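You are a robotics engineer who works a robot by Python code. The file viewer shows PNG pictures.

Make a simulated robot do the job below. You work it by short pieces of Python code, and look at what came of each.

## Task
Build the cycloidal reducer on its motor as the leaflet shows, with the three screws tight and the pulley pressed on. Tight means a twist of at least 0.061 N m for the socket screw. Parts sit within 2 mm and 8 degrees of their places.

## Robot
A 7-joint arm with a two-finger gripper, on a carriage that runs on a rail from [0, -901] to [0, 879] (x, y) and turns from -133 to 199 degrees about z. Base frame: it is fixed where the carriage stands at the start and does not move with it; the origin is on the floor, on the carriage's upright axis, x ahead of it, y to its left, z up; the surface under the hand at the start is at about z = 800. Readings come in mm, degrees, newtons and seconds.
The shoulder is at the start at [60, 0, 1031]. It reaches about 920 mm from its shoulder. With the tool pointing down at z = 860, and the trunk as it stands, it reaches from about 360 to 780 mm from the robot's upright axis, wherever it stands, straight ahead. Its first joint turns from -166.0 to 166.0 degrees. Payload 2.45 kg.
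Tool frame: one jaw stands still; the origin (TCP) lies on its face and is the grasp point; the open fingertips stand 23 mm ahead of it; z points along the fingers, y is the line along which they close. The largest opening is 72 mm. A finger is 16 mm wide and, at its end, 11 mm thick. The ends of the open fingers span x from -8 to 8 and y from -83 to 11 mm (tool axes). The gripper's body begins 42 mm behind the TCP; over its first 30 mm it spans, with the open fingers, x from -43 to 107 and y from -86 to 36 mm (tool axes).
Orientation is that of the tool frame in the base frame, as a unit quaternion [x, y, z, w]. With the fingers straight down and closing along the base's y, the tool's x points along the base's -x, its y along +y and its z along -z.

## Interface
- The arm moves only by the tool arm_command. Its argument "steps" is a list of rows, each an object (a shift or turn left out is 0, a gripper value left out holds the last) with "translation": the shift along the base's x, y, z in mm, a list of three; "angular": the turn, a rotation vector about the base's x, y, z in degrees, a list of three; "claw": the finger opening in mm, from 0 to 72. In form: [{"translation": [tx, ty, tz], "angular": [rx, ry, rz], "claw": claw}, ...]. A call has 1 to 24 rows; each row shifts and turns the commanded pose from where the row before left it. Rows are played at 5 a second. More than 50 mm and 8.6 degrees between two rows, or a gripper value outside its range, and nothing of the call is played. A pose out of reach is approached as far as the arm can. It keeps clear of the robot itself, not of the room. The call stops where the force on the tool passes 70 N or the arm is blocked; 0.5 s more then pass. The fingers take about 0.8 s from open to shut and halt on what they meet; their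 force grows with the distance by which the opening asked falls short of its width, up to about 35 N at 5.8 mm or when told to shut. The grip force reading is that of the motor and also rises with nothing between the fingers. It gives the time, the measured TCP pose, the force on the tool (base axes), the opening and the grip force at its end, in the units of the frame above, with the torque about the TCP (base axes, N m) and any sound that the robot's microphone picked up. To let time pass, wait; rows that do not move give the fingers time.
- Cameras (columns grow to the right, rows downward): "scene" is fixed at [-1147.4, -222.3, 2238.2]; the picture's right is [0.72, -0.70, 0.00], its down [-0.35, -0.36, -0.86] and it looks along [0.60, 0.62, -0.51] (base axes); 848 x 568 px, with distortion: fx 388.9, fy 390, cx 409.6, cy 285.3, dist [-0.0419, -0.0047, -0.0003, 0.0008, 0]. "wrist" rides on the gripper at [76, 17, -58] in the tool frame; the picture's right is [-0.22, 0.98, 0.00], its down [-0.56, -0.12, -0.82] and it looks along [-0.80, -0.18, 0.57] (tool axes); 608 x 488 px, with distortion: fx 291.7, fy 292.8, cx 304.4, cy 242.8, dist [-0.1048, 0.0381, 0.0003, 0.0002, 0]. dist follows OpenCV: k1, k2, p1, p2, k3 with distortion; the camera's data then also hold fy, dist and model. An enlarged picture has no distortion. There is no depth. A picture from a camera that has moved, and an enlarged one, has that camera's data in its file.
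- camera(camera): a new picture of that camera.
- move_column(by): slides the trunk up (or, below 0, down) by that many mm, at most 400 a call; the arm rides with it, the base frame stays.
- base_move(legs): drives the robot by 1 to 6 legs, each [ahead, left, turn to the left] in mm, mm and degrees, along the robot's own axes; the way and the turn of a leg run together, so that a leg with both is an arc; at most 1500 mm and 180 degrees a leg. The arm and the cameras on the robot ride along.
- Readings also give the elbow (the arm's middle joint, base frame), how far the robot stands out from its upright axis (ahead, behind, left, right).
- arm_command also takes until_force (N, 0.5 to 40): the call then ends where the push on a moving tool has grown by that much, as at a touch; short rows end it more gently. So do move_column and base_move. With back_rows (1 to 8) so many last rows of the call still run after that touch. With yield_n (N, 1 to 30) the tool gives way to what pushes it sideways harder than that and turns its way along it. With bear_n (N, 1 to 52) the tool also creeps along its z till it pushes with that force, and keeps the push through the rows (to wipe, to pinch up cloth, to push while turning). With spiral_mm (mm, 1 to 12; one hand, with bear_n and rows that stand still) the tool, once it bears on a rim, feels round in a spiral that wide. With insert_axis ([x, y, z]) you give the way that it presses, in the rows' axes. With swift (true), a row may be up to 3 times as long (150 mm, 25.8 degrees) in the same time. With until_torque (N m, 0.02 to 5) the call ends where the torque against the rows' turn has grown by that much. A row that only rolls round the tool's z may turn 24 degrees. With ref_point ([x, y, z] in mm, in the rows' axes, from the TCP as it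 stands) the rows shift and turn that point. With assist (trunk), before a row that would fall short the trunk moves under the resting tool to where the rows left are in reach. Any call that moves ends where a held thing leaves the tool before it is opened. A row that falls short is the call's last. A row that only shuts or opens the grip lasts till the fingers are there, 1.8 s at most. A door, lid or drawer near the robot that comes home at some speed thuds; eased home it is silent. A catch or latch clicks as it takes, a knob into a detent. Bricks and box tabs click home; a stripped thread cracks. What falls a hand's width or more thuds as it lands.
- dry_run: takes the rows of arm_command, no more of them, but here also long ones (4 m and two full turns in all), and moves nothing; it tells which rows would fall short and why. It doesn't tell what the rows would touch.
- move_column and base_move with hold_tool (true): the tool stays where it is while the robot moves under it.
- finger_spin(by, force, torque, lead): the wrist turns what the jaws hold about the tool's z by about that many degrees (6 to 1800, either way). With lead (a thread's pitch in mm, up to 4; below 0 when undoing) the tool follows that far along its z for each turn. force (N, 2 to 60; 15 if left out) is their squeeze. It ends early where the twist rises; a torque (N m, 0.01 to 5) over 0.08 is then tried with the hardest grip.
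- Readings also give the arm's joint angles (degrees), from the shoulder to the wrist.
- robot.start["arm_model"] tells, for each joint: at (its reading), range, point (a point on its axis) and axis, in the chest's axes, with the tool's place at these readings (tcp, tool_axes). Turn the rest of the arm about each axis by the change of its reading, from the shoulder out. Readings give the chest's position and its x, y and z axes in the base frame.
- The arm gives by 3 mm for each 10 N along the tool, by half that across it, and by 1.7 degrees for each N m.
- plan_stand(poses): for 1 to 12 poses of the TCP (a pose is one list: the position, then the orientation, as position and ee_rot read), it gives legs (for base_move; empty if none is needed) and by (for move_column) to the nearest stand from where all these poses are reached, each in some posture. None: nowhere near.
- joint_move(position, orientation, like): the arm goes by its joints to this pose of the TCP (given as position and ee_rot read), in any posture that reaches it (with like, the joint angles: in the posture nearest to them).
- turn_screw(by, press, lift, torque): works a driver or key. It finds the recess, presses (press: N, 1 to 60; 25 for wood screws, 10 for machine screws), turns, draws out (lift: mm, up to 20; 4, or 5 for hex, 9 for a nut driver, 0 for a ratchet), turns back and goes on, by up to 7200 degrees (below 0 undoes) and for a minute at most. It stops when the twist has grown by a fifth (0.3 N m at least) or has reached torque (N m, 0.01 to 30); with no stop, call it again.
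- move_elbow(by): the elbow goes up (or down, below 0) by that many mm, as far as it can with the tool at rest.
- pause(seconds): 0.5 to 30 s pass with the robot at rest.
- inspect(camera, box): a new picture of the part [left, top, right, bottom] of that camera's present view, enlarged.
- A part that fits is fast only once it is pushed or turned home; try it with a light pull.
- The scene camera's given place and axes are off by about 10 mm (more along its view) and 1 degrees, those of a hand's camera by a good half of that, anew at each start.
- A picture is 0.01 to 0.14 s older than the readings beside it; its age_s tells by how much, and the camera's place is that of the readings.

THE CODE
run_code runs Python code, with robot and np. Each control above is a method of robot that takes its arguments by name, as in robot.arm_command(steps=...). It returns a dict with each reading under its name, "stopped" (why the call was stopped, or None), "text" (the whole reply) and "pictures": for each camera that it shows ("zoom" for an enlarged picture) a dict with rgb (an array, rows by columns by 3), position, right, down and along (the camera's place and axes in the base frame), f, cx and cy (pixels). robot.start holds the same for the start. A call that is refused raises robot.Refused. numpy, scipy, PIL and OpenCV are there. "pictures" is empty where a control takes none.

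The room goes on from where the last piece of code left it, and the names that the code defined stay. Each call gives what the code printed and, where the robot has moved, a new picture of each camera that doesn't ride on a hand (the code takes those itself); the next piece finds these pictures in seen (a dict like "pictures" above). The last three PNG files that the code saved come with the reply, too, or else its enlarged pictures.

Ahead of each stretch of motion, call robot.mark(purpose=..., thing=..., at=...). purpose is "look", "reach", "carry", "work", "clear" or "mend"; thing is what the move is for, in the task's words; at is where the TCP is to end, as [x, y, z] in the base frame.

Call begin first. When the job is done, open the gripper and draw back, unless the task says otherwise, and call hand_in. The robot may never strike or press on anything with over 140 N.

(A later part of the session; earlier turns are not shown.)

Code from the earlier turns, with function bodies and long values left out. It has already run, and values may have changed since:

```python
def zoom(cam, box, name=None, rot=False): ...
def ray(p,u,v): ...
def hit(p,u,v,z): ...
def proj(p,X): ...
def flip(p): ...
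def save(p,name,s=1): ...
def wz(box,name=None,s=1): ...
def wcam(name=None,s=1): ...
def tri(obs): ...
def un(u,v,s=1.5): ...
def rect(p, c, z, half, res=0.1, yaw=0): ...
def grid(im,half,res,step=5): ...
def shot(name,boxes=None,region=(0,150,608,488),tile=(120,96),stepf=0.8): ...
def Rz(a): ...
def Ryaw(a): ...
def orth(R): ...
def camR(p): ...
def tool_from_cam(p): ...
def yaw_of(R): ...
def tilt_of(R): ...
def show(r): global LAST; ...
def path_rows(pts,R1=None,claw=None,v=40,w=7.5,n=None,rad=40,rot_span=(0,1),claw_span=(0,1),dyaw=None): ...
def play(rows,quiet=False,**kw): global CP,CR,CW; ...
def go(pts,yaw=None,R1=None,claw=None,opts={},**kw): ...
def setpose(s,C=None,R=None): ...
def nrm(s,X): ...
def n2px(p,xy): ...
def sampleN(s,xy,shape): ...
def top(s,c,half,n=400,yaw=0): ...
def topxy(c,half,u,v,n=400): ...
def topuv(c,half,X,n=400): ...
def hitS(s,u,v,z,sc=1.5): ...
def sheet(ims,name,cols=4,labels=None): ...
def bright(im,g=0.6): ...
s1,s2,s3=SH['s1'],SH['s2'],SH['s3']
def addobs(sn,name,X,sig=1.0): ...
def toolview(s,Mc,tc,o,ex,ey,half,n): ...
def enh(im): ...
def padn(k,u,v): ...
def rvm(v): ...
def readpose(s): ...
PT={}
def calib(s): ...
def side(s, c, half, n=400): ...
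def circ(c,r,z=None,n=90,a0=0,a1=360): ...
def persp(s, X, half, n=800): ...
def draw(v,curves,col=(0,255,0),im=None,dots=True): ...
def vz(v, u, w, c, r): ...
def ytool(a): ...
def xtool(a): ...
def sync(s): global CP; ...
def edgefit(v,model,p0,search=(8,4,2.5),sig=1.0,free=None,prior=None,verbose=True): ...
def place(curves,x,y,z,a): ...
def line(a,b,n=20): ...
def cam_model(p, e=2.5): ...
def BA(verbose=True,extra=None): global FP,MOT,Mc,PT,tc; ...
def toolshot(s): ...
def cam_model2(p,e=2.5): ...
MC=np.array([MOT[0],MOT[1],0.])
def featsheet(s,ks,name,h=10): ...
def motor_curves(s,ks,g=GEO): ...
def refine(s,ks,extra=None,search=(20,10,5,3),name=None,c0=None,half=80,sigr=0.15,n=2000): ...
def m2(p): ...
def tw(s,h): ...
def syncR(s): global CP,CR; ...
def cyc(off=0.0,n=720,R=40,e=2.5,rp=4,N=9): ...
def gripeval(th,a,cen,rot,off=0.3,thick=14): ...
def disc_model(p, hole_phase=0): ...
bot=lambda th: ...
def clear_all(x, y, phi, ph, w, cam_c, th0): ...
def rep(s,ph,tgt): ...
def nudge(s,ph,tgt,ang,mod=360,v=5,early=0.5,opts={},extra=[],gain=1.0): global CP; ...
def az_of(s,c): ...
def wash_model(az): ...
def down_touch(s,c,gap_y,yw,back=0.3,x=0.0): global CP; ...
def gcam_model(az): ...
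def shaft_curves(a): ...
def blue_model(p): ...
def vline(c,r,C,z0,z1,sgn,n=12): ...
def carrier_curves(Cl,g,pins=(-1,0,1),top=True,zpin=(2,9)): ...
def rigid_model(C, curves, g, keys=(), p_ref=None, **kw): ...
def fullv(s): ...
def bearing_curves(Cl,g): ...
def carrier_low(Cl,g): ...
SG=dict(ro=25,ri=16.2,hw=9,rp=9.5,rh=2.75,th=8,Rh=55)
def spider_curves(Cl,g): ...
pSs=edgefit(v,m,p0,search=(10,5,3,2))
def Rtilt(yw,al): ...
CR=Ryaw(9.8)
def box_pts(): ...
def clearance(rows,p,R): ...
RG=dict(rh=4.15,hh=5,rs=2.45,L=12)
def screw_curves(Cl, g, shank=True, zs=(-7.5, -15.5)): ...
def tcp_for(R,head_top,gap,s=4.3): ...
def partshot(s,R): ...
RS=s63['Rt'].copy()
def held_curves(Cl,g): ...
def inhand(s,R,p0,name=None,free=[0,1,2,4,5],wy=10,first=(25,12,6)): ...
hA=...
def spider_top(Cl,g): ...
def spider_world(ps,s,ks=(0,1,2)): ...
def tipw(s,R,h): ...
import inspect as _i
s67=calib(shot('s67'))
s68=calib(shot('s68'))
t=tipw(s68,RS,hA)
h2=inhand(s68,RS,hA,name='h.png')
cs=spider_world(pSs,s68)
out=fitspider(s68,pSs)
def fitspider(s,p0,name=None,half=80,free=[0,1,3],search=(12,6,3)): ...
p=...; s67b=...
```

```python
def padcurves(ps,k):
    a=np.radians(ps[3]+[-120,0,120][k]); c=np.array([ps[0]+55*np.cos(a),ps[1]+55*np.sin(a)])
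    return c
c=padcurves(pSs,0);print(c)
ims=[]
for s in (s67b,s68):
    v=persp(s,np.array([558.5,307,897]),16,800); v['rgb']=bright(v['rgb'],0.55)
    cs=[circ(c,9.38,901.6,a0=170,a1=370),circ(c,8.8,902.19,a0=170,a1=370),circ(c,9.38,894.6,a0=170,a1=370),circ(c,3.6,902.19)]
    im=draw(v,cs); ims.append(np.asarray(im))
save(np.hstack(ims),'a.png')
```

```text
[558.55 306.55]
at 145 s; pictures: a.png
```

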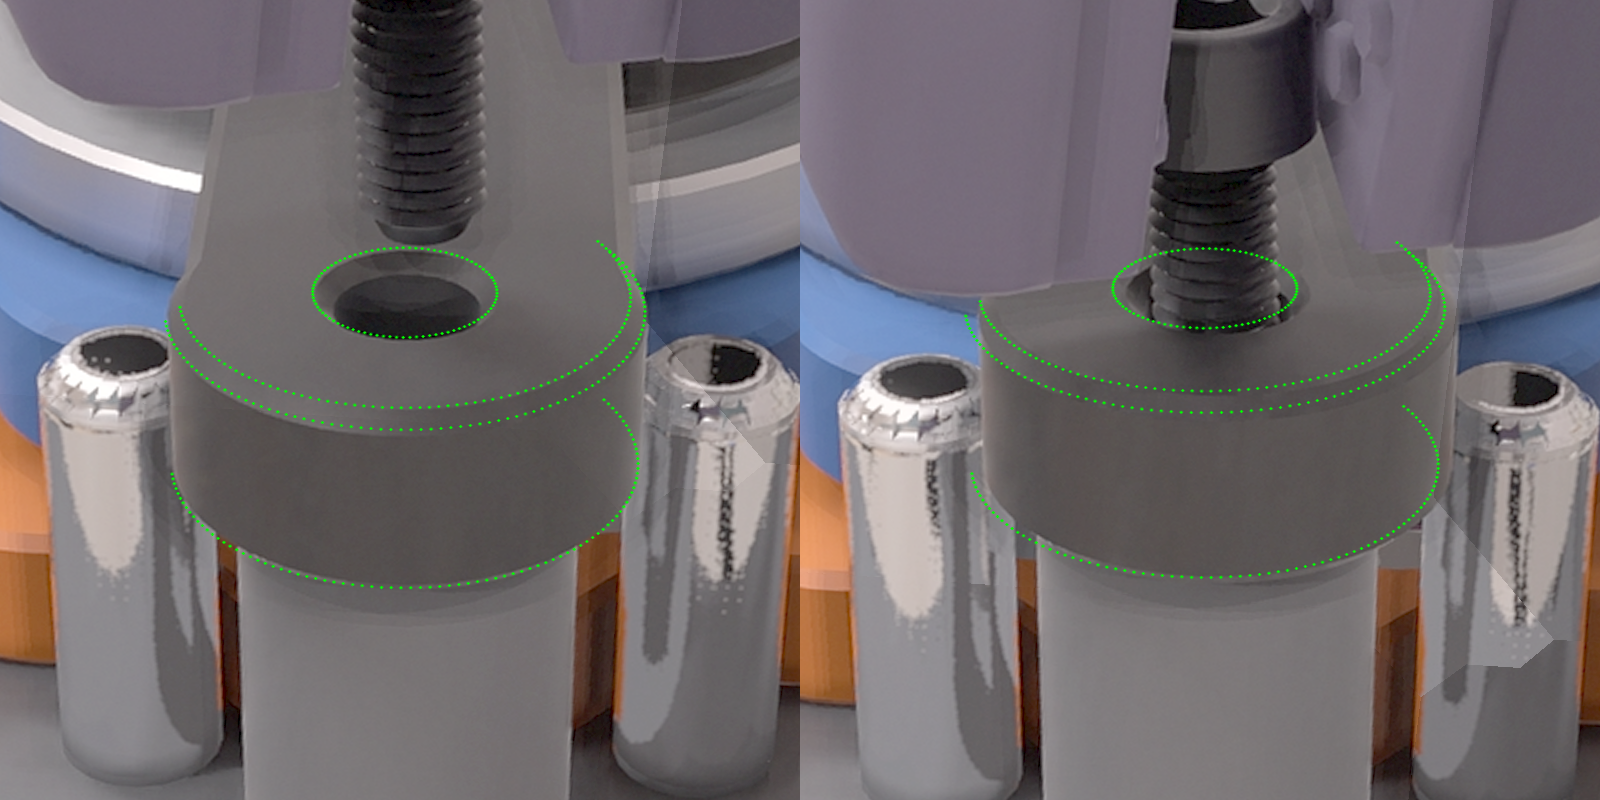

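```python
CP=s68['p'].copy()
r=go([CP+np.array([0,1.2,-0.6]),CP+np.array([0,1.2,-4.0])],v=1.5,opts=dict(until_force=4))
print(r['stopped'])
s69=calib(shot('s69'))
refine(s69,['pin6','pin7','pin8','pin0','pin1','pin2'])
t=tipw(s69,RS,hA);print(t,t-PT['post0'])
def padview(s,k,name=None,half=16,c=None):
    c=PT['post%d'%k][:2] if c is None else c
    v=persp(s,np.array([c[0],c[1],899]),half,800); v['rgb']=bright(v['rgb'],0.55)
    a=np.degrees(np.arctan2(v['position'][1]-c[1],v['position'][0]-c[0]))
    cs=[circ(c,9.38,901.6,a0=a-100,a1=a+100,n=40),circ(c,9.38,894.6,a0=a-100,a1=a+100,n=40),circ(c,3.6,902.19,n=24)]
    im=np.asarray(draw(v,cs))
    if name: save(im,name)
    return im
padview(s69,0,'a.png');
```

```text
t 146.8 pos [555.0, 297.9, 927.3] yaw 84.98 tilt [ 1.95 24.36] F [0.1, 0.8, 0.5] T [-0.02, 0.0, -0.04] w 7.8 gf 35.0 | cmd [555.  297.9 927.3] 85.00
STOPPED: stopped in row 6: the force on the tool changed by as much as was asked; the commanded pose now lies on the row's line, as far along as the tool got
  > joints allow a turn about the tool's z of: [360.0, -90.0]
  > stopped in row 6: the force on the tool changed by as much as was asked; the commanded pose now lies on the row's line, as far along as the tool got
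stopped in row 6: the force on the tool changed by as much as was asked; the commanded pose now lies on the row's line, as far along as the tool got
fit [ 0.02  0.51  0.55  0.03 -0.06 -0.08] mad px 0.53 n 351 / 420
tool [554.8  297.28 927.24] yaw 85.01 tilt [ 1.91 24.28] vs reading [ 0.11 -0.53 -0.49]
[559.27 306.37 894.07] [ 0.41 -0.77  0.02]
at 147 s; pictures: scene, a.png
```

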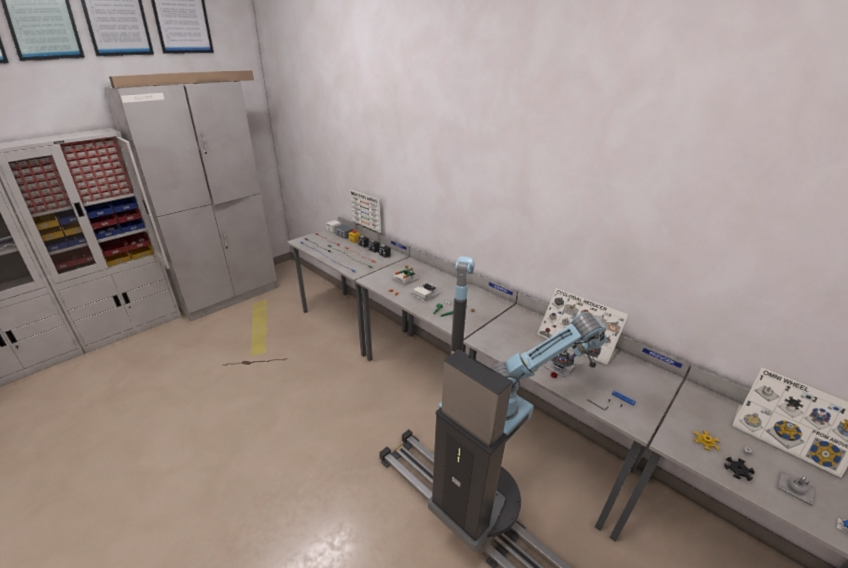

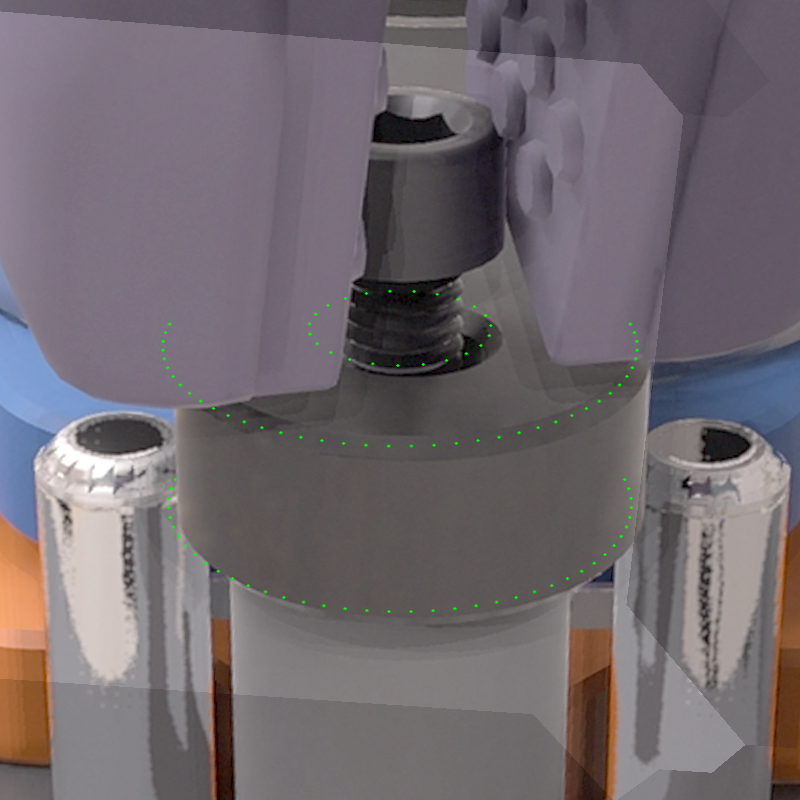

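```python
CP=s69['p'].copy()
r=go([CP+np.array([-0.5,1.2,0.2]),CP+np.array([-0.5,1.2,-1.3])],v=1.0,opts=dict(until_force=4))
print(r['stopped'])
s70=calib(shot('s70'))
refine(s70,['pin6','pin7','pin8','pin0','pin1','pin2'])
t=tipw(s70,RS,hA);print(t,t-PT['post0'])
padview(s70,0,'a.png');
```

```text
t 147.8 pos [555.0, 298.0, 927.3] yaw 84.77 tilt [ 2.21 24.13] F [2.0, -1.7, 2.7] T [-0.03, -0.01, 0.0] w 7.8 gf 34.8 | cmd [554.3  298.48 925.94] 85.00
  > joints allow a turn about the tool's z of: [360.0, -90.0]
None
fit [ 0.19  0.46  0.54 -0.02 -0.15 -0.15] mad px 0.57 n 354 / 420
tool [554.78 297.38 927.26] yaw 84.93 tilt [ 1.98 24.16] vs reading [ 0.07 -0.54 -0.5 ]
[559.29 306.39 894.07] [ 0.43 -0.74  0.02]
at 148 s; pictures: scene, a.png
```

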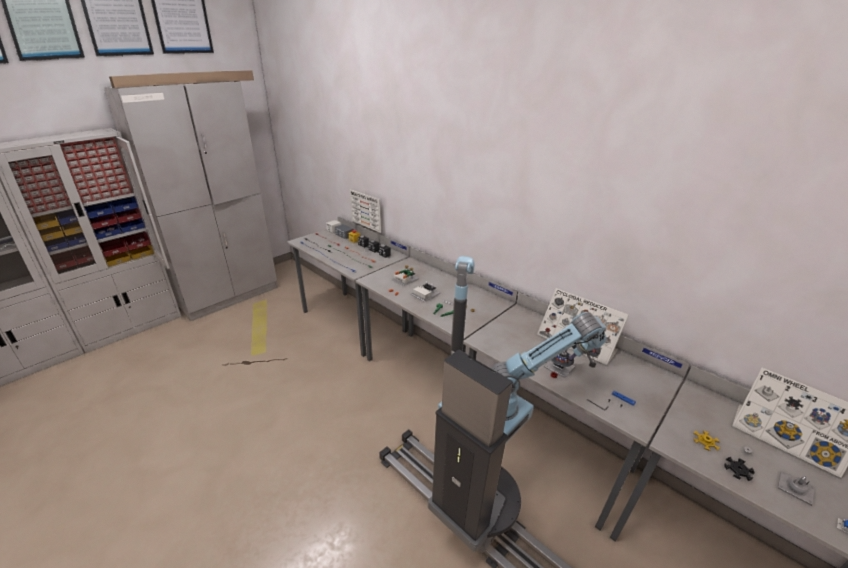

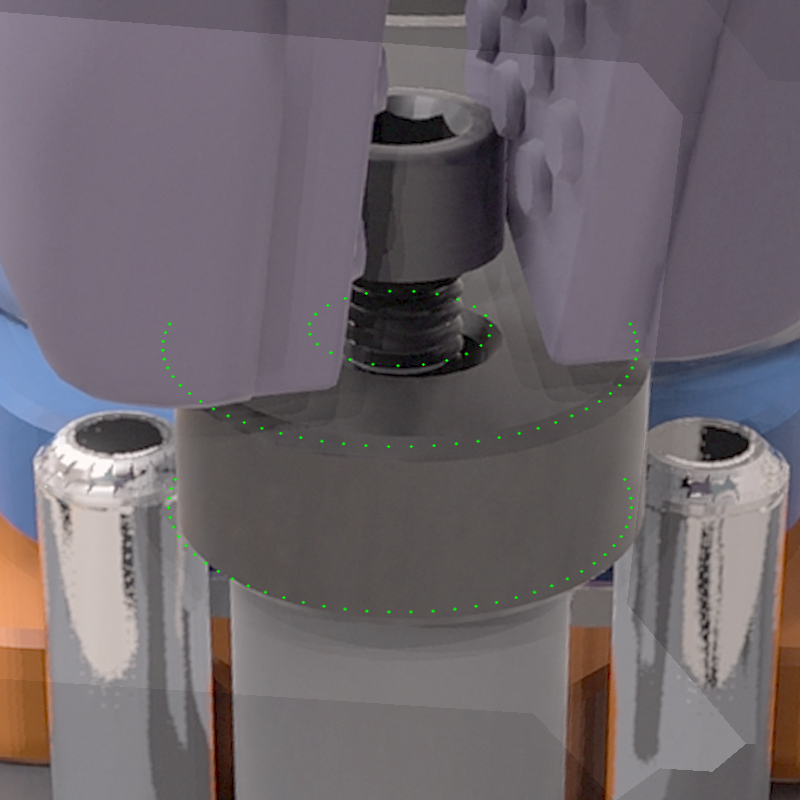

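```python
r=go([CP+np.array([0,0,2.0])],v=1.5)
s71=calib(shot('s71'))
refine(s71,['pin6','pin7','pin8','pin0','pin1','pin2'])
t=tipw(s71,RS,hA);print(t,t-PT['post0'])
padview(s71,0,'a.png');
```

```text
t 148.4 pos [555.0, 298.0, 927.3] yaw 84.80 tilt [ 2.05 24.14] F [1.8, -1.4, -3.0] T [-0.05, -0.06, -0.04] w 7.8 gf 35.1 | cmd [554.3  298.48 927.94] 85.00
  > joints allow a turn about the tool's z of: [360.0, -90.0]
fit [-0.17  0.43  0.02 -0.03 -0.05 -0.09] mad px 0.55 n 347 / 420
tool [554.75 297.38 927.3 ] yaw 84.91 tilt [ 2.   24.16] vs reading [ 0.31 -0.49 -0.03]
[559.27 306.38 894.11] [ 0.41 -0.75  0.06]
at 148 s; pictures: scene, a.png
```

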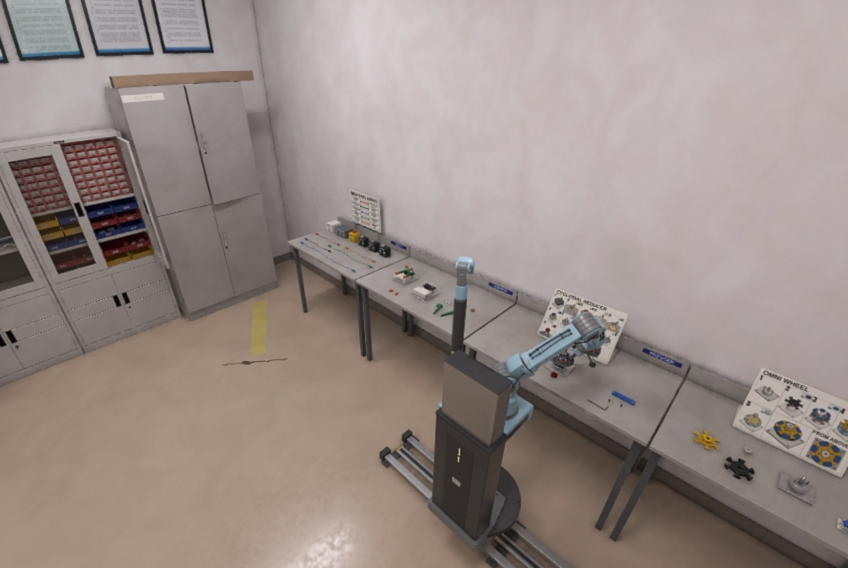

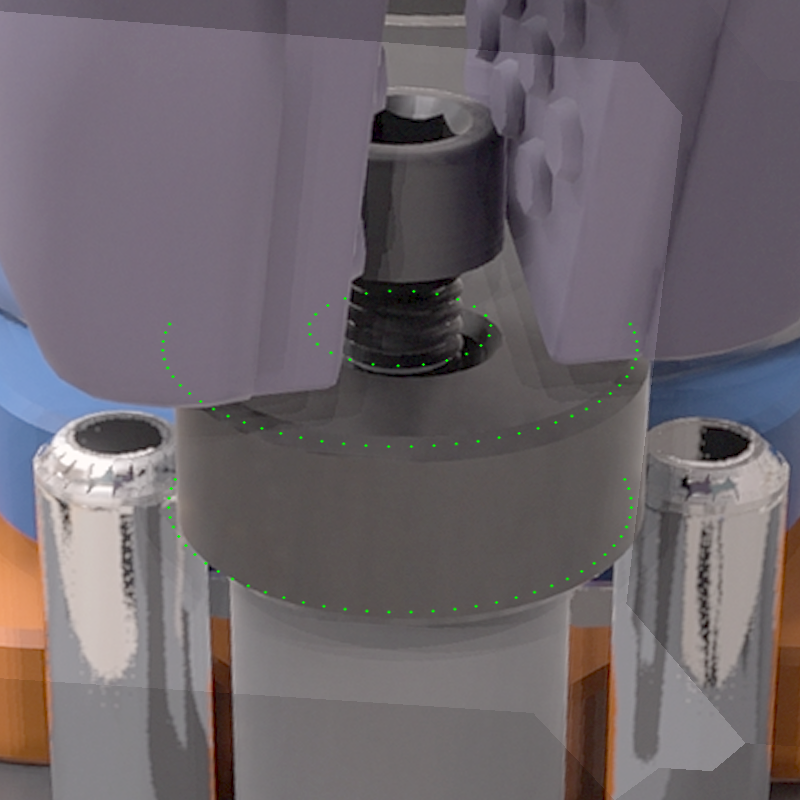

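```python
robot.mark(purpose='clear',thing='screw',at=[553,298,955])
yt=CR[:,1]
r=play([dict(translation=[0,0,-0.8],claw=17),dict(translation=list(yt*0.8),claw=17),dict(claw=17)])
s72=calib(shot('s72'))
refine(s72,['pin6','pin7','pin8','pin0','pin1','pin2'])
padview(s72,0,'a.png');
RB=Ryaw(85)
tB=tcp_for(RB,np.array([509,61,817.6+32]),4.0);print(tB)
```

```text
t 149.4 pos [553.6, 296.5, 927.8] yaw 84.78 tilt [ 2.13 24.07] F [-0.5, -0.4, 0.2] T [-0.01, 0.01, 0.0] w 16.8 gf 0.1 | cmd [553.51 298.55 927.14] 85.00
  > joints allow a turn about the tool's z of: [360.0, -90.0]
fit [-0.37 -0.3   0.38 -0.12 -0.08 -0.12] mad px 0.54 n 306 / 420
tool [553.55 298.16 927.25] yaw 84.91 tilt [ 1.99 24.15] vs reading [ 0.55  0.16 -0.48]
[500.97  61.7  868.3 ]
at 149 s; pictures: scene, a.png
```

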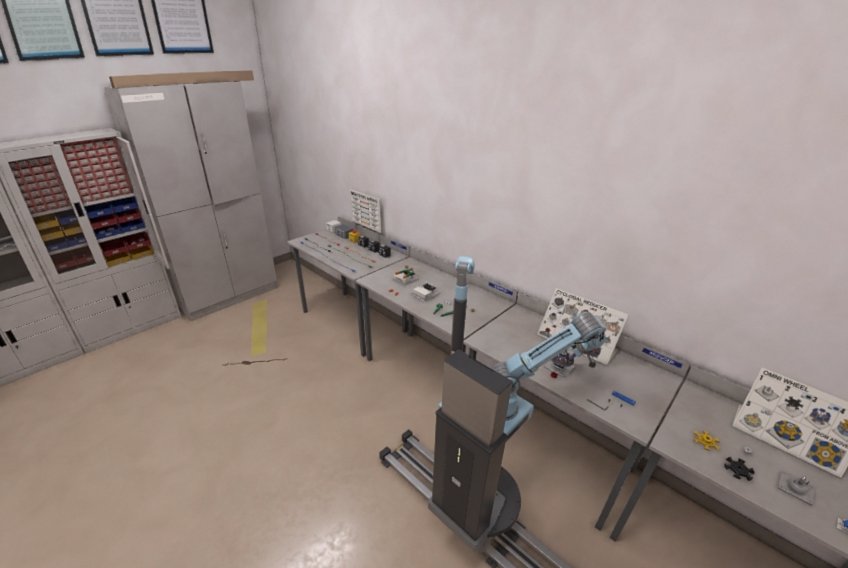

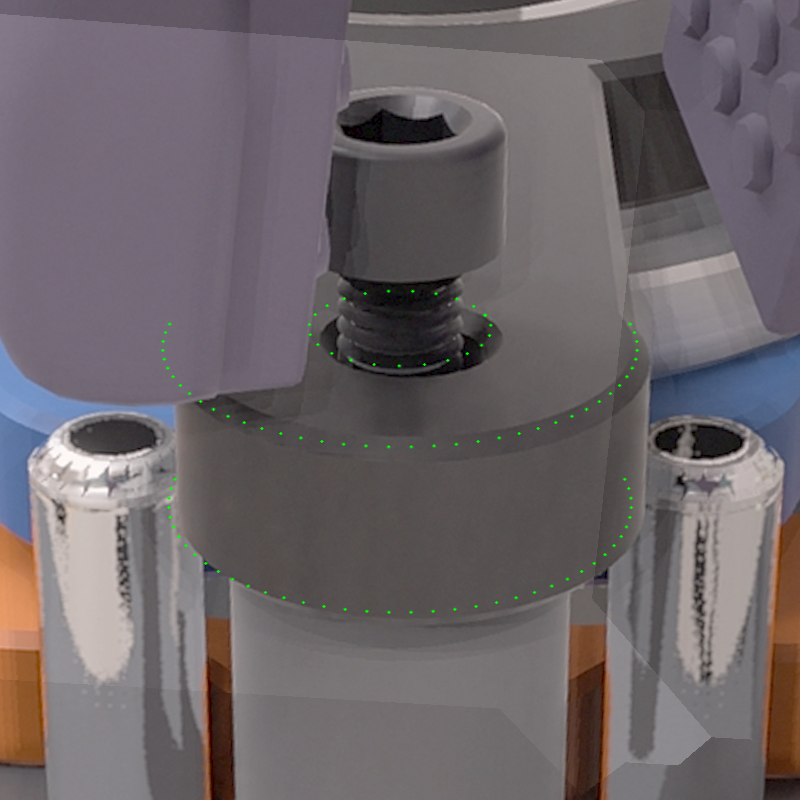

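```python
robot.mark(purpose='reach',thing='screw',at=[501,62,868])
p0=CP.copy()
rows=path_rows([p0+np.array([0,-1,28]),np.array([520,150,925]),np.array([502,66,895]),tB],R1=RB,claw=17,v=35,rad=25,rot_span=(0.12,0.85))
print(len(rows),clearance(rows,CP,CR))
r=play(rows)
s73=calib(shot('s73'))
print(s73['p'])
save(persp(s73,np.array([512,40,810]),60,1000),'a.png')
```

```text
11 [0.0, 15.2, 29.0, 57.5, 90.2, 119.7, 139.4, 161.6, 185.4, 193.0, 194.2]
t 152.1 pos [500.0, 62.1, 869.6] yaw 85.13 tilt [0.25 0.07] F [0.7, 0.2, -0.1] T [0.01, 0.04, -0.01] w 16.8 gf 0.1 | cmd [500.97  61.7  868.3 ] 85.00
  > joints allow a turn about the tool's z of: [360.0, -70.0]
[499.65  62.35 869.56]
at 152 s; pictures: scene, a.png
```

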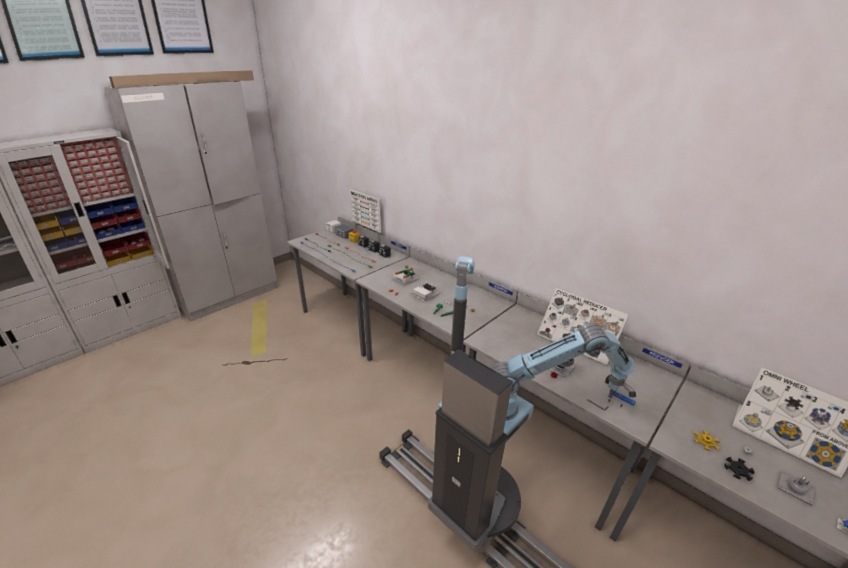

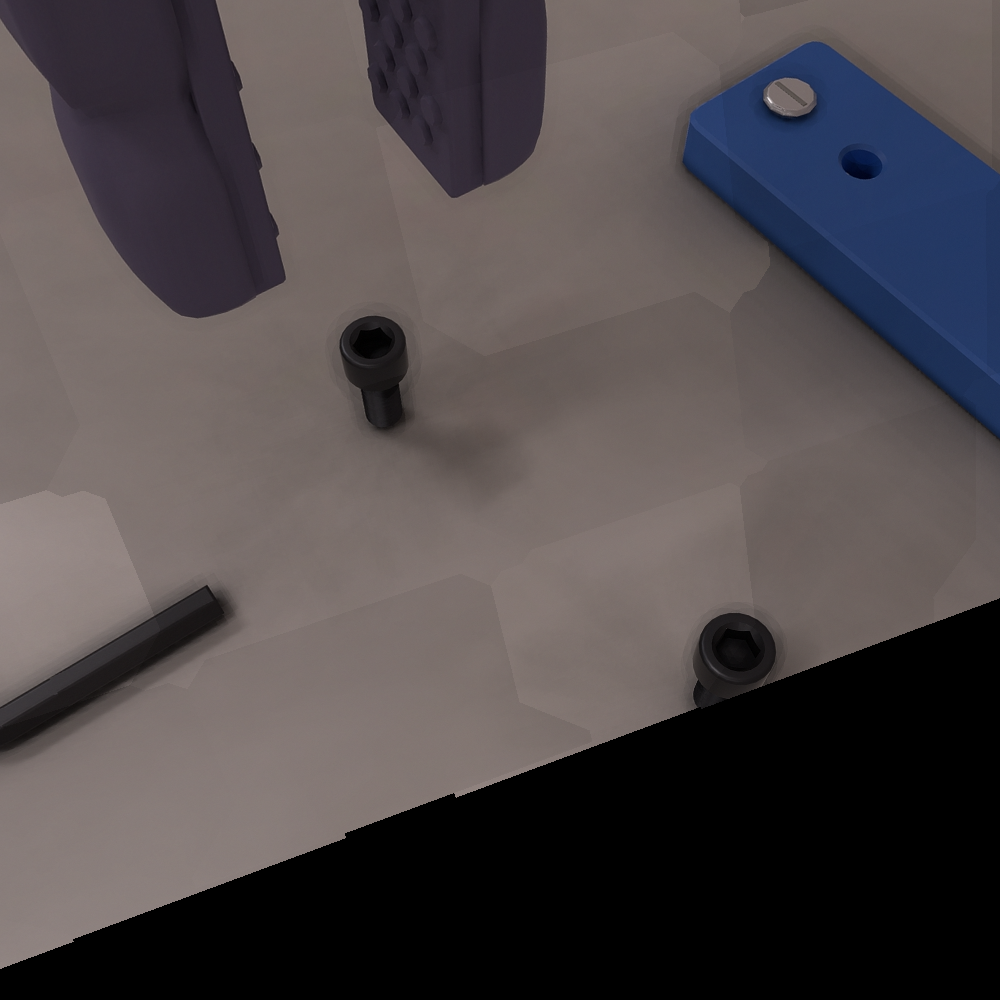

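```python
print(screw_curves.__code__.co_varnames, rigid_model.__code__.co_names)
def fitscrew(s,p0,name=None,free=[0,1],curves=None,search=(30,12,5,3),half=14):
    curves=curves or screw_curves
    p0=np.array(p0,float)
    v=persp(s,p0[:3]-np.array([0,0,6]),half,700)
    v['rgb']=bright(v['rgb'],0.6)
    m=rigid_model(s['C'],curves,RG,p_ref=p0)
    p=edgefit(v,m,p0,free=free,search=search)
    if name: save(draw(v,m(p)),name)
    return p
v=persp(s73,np.array([512,40,810]),60,1000)
def hitv(v,u,w,z):
    d=np.array(v['along'])+np.array(v['right'])*(u-v['cx'])/v['f']+np.array(v['down'])*(w-v['cy'])/v['f']
    P=np.array(v['position']); return P+d*(z-P[2])/d[2]
b0=hitv(v,373,341,817.6); c0=hitv(v,737,648,817.6); print(b0,c0)
pB=fitscrew(s73,[*b0,0,0,0],'a.png')
print(pB)
```

```text
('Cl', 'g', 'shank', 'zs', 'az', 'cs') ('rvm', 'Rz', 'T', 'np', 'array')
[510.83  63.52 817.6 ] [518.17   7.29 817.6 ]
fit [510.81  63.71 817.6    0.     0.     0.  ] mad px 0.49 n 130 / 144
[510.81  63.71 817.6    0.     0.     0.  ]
at 152 s; pictures: a.png
```

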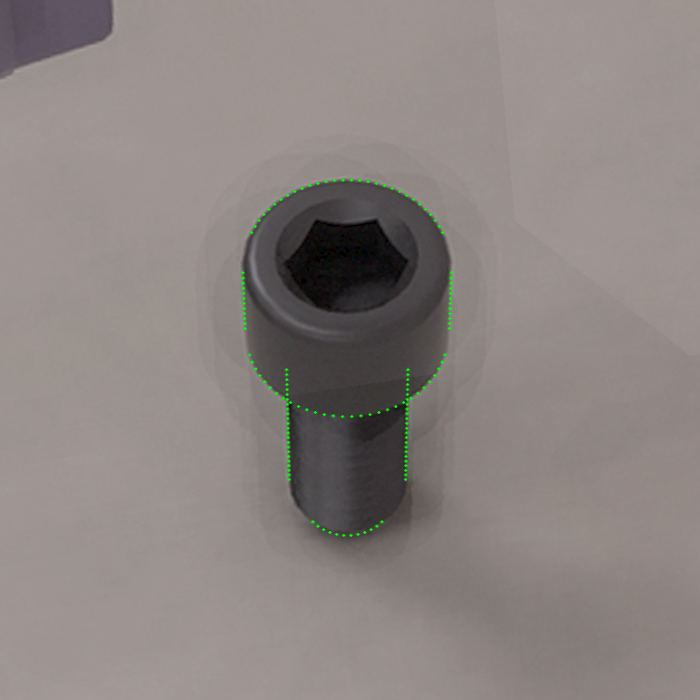

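```python
import os,glob
print(sorted(glob.glob('*.png')))
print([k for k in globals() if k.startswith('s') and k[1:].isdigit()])
for k in range(1,20):
    s=globals().get('s%d'%k)
    if isinstance(s,dict) and 'p' in s: print(k,np.round(s['p'],0), round(yaw_of(s['Rt']),0) if 'Rt' in s else None)
```

```text
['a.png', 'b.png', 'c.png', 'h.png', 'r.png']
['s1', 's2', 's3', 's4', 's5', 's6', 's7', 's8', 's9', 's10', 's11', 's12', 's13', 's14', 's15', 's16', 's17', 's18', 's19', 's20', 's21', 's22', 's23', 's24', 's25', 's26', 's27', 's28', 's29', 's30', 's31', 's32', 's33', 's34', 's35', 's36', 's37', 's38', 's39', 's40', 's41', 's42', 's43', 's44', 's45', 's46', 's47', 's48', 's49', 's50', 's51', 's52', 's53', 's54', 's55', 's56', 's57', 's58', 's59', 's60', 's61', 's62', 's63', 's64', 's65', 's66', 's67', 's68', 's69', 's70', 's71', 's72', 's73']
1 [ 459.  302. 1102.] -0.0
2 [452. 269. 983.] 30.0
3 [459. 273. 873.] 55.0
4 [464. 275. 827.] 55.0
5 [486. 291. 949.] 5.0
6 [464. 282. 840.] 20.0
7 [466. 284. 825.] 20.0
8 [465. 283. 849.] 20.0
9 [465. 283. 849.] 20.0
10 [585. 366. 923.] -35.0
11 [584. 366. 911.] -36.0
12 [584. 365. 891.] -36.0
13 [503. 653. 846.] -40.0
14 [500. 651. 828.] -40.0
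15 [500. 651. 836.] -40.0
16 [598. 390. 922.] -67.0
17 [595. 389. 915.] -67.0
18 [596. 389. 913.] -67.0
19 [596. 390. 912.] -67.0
at 152 s; pictures: none, as the robot has not moved
```

```python
save(s2['full'],'a.png',2)
try:
    save(persp(s2,np.array([800,300,880]),170,1400),'b.png')
except Exception as e: print(e)
zoom('scene',[535,282,635,368],'c.png')
```

```text
at 152 s; pictures: a.png, b.png, c.png
```

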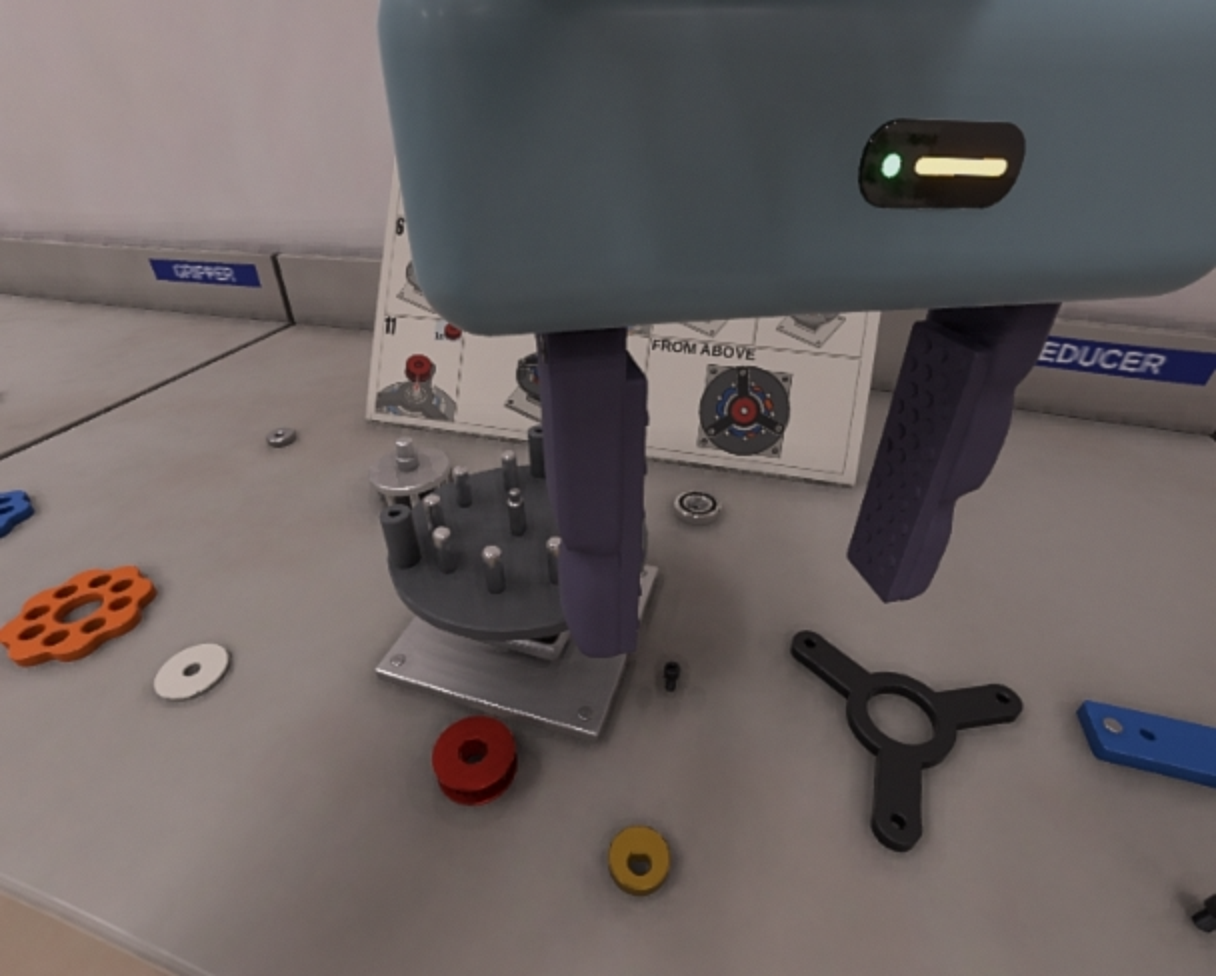

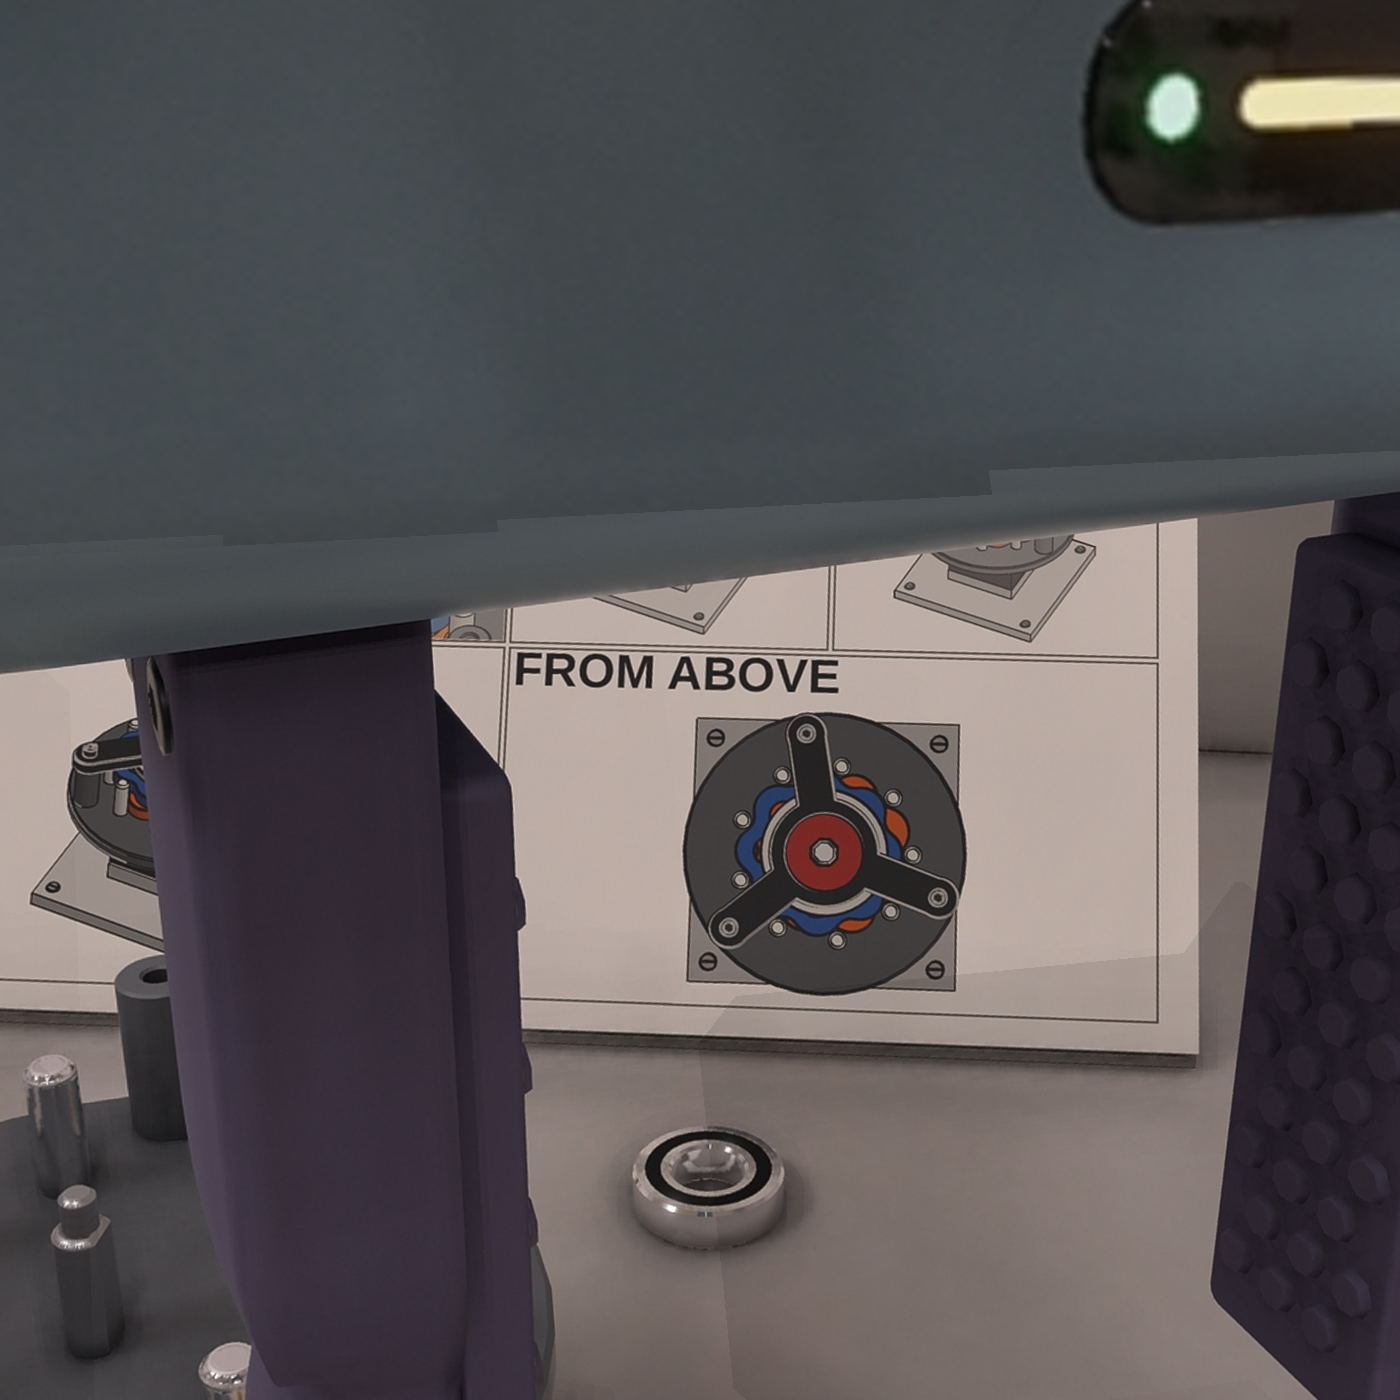

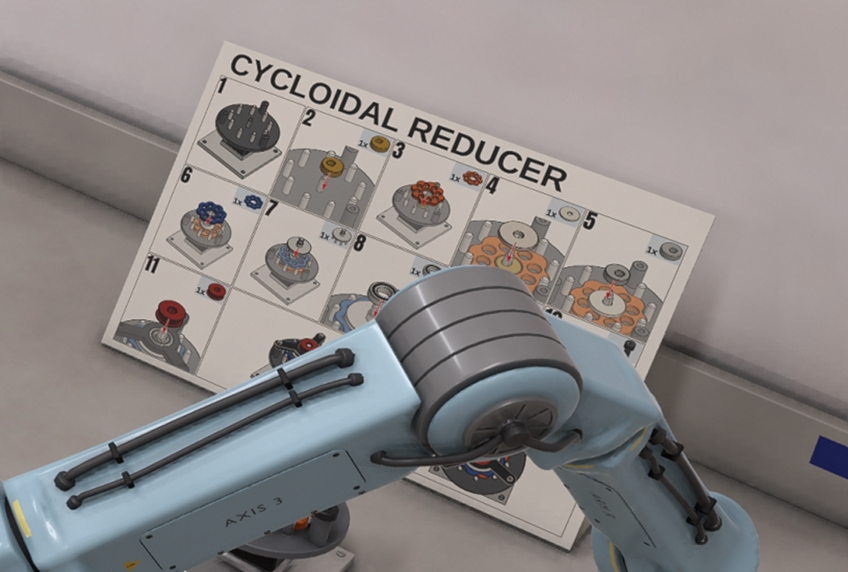

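```python
X=np.array([835,222,915.])
c=[]
for k in range(1,74):
    s=globals().get('s%d'%k)
    if not isinstance(s,dict) or 'Rt' not in s: continue
    d=s['Rt'].T@(X-s['p'])-np.array([76,17,-58])
    al=d@np.array([-0.8,-0.18,0.57]); u=d@np.array([-0.22,0.98,0])/al; w=d@np.array([-0.56,-0.12,-0.82])/al
    if al>0 and abs(u)<1.1 and w<0.45 and w>-0.8: c.append((round(w,2),k,round(u,2)))
c.sort();print(c)
ims=[]
for w,k,u in c[:6]:
    try: ims.append(persp(globals()['s%d'%k],X,60,500)['rgb'])
    except Exception as e: print(k,e)
if ims: sheet(ims,'a.png',cols=3)
```

```text
[(np.float64(0.12), 1, np.float64(0.01)), (np.float64(0.34), 2, np.float64(-0.38)), (np.float64(0.36), 60, np.float64(-0.45)), (np.float64(0.38), 57, np.float64(-0.46)), (np.float64(0.4), 16, np.float64(0.76)), (np.float64(0.42), 5, np.float64(-0.05)), (np.float64(0.42), 25, np.float64(0.7)), (np.float64(0.42), 58, np.float64(-0.47)), (np.float64(0.43), 17, np.float64(0.78)), (np.float64(0.44), 18, np.float64(0.78)), (np.float64(0.44), 19, np.float64(0.78)), (np.float64(0.44), 20, np.float64(0.78))]
at 152 s; pictures: a.png
```

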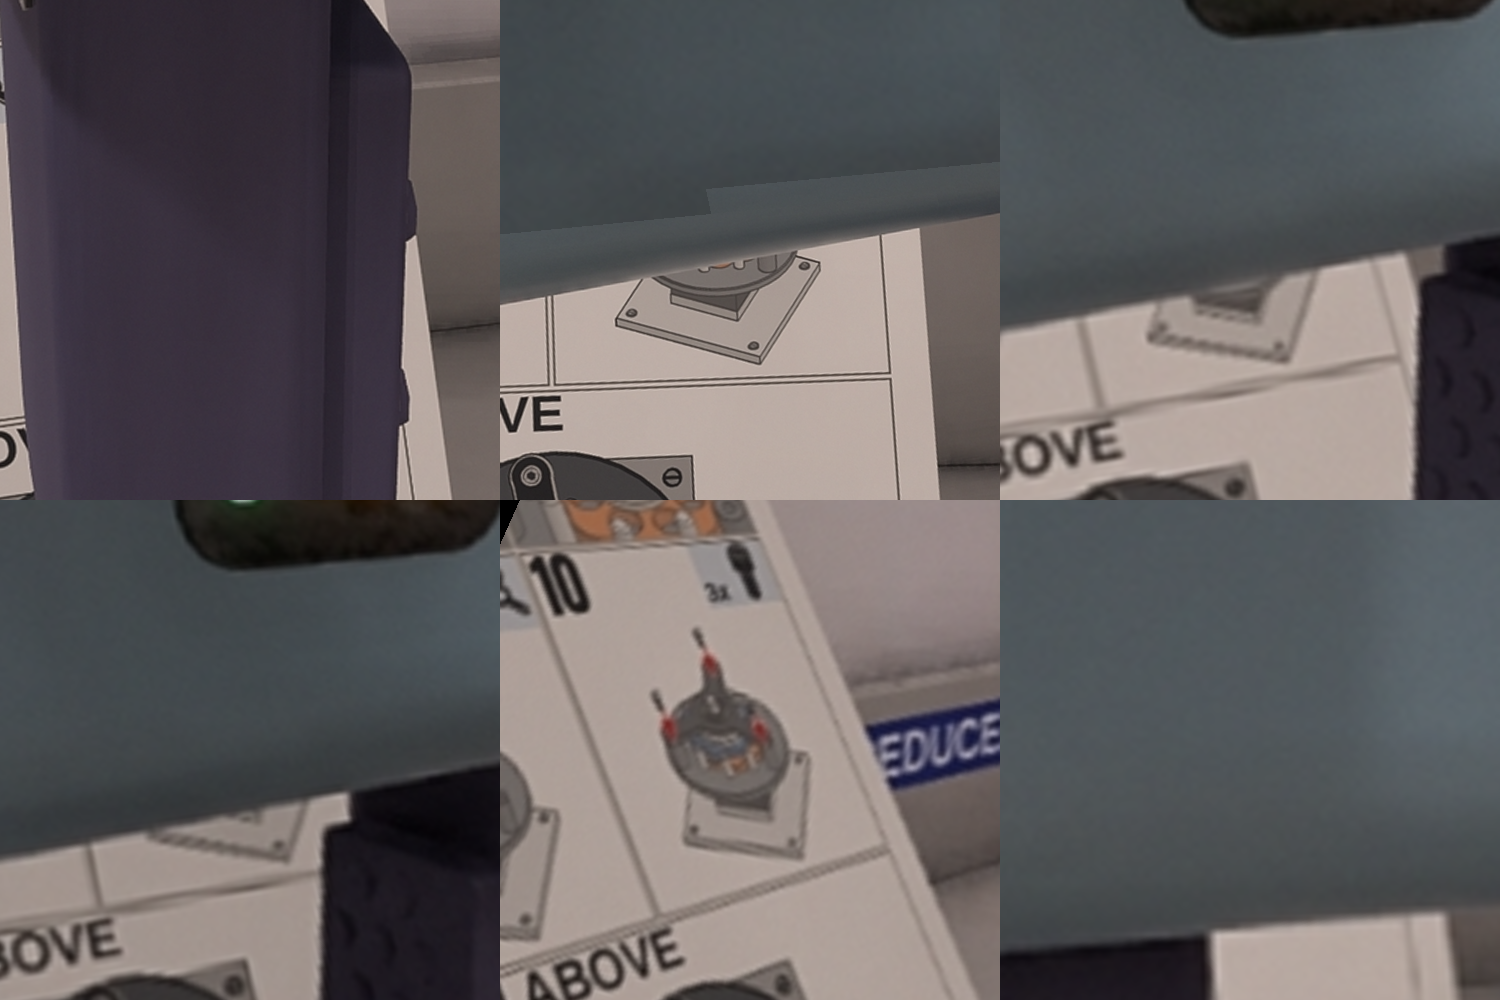

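```python
tg=tcp_for(RB,pB[:3],3.0,3.8);print(tg)
robot.mark(purpose='reach',thing='screw',at=[float(x) for x in tg])
CP=s73['p'].copy()
r=go([np.array([tg[0],tg[1],tg[2]+14]),tg],v=10,rad=8)
s74=calib(shot('s74'))
pB2=fitscrew(s74,pB,'a.png',search=(40,15,5,3))
pB3=fitscrew(s74,pB2,None,free=[0,1,2],search=(5,3))
print(s74['p'],'tool',s74['Rt'].T@(pB2[:3]-s74['p']),s74['Rt'].T@(pB3[:3]-s74['p']))
```

```text
[503.77  64.33 836.8 ]
t 153.6 pos [504.3, 63.8, 835.6] yaw 85.13 tilt [0.25 0.07] F [-0.1, 0.3, 0.4] T [0.0, -0.04, 0.01] w 16.8 gf 0.1 | cmd [503.77  64.32 836.8 ] 85.00
  > joints allow a turn about the tool's z of: [360.0, -70.0]
fit [511.31  62.68 817.6    0.     0.     0.  ] mad px 0.74 n 138 / 144
fit [511.66  63.44 816.79   0.     0.     0.  ] mad px 0.41 n 132 / 144
[503.61  63.95 835.81] tool [ 0.63 -7.72 18.23] [-0.15 -8.01 19.05]
at 154 s; pictures: scene, a.png
```

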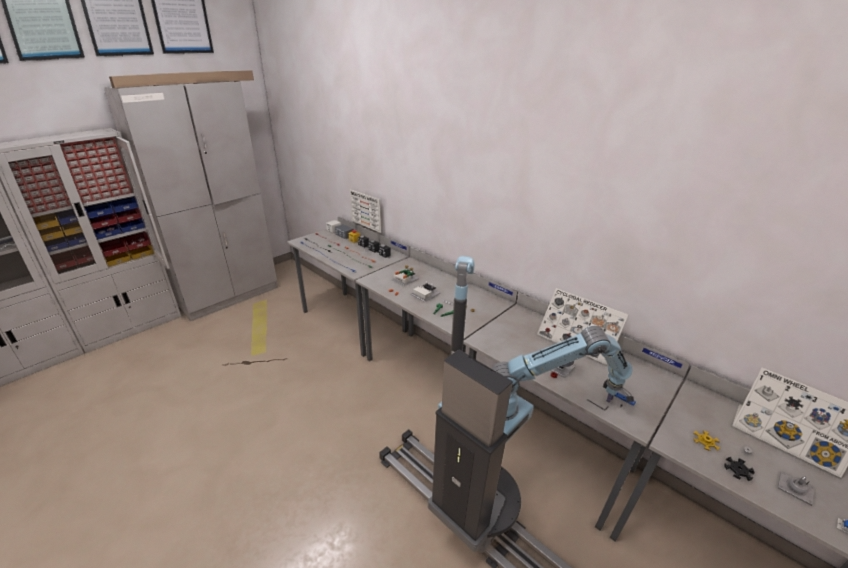

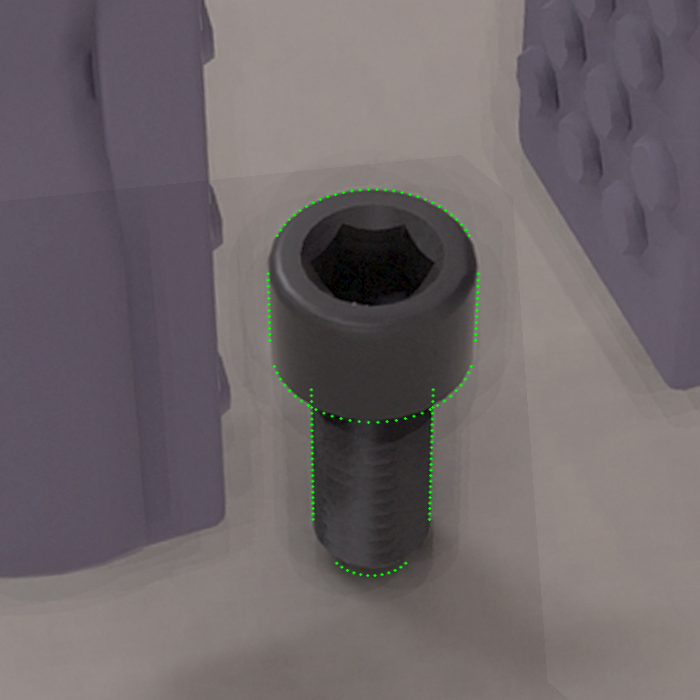

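```python
CP=s74['p'].copy()
d=s74['Rt']@np.array([0.2,-3.9,-0.5])
r=go([CP+d],v=2.0)
s75=calib(shot('s75'))
pB2=fitscrew(s75,pB2,'a.png',search=(30,12,5,3),curves=held_curves)
pB3=fitscrew(s75,pB2,None,free=[0,1,2],search=(5,3),curves=held_curves)
print(s75['p'],'tool',s75['Rt'].T@(pB2[:3]-s75['p']),s75['Rt'].T@(pB3[:3]-s75['p']))
```

```text
t 154.4 pos [508.8, 64.2, 836.9] yaw 85.13 tilt [0.25 0.07] F [0.5, -0.9, -0.4] T [0.05, 0.02, 0.03] w 16.8 gf 0.2 | cmd [507.47  63.42 836.32] 85.00
  > joints allow a turn about the tool's z of: [360.0, -70.0]
fit [511.18  62.46 817.6    0.     0.     0.  ] mad px 1.29 n 98 / 138
fit [511.36  62.9  817.08   0.     0.     0.  ] mad px 1.29 n 102 / 138
[508.15  64.04 837.19] tool [ 1.35 -3.1  19.6 ] [ 0.9  -3.23 20.12]
at 154 s; pictures: scene, a.png
```

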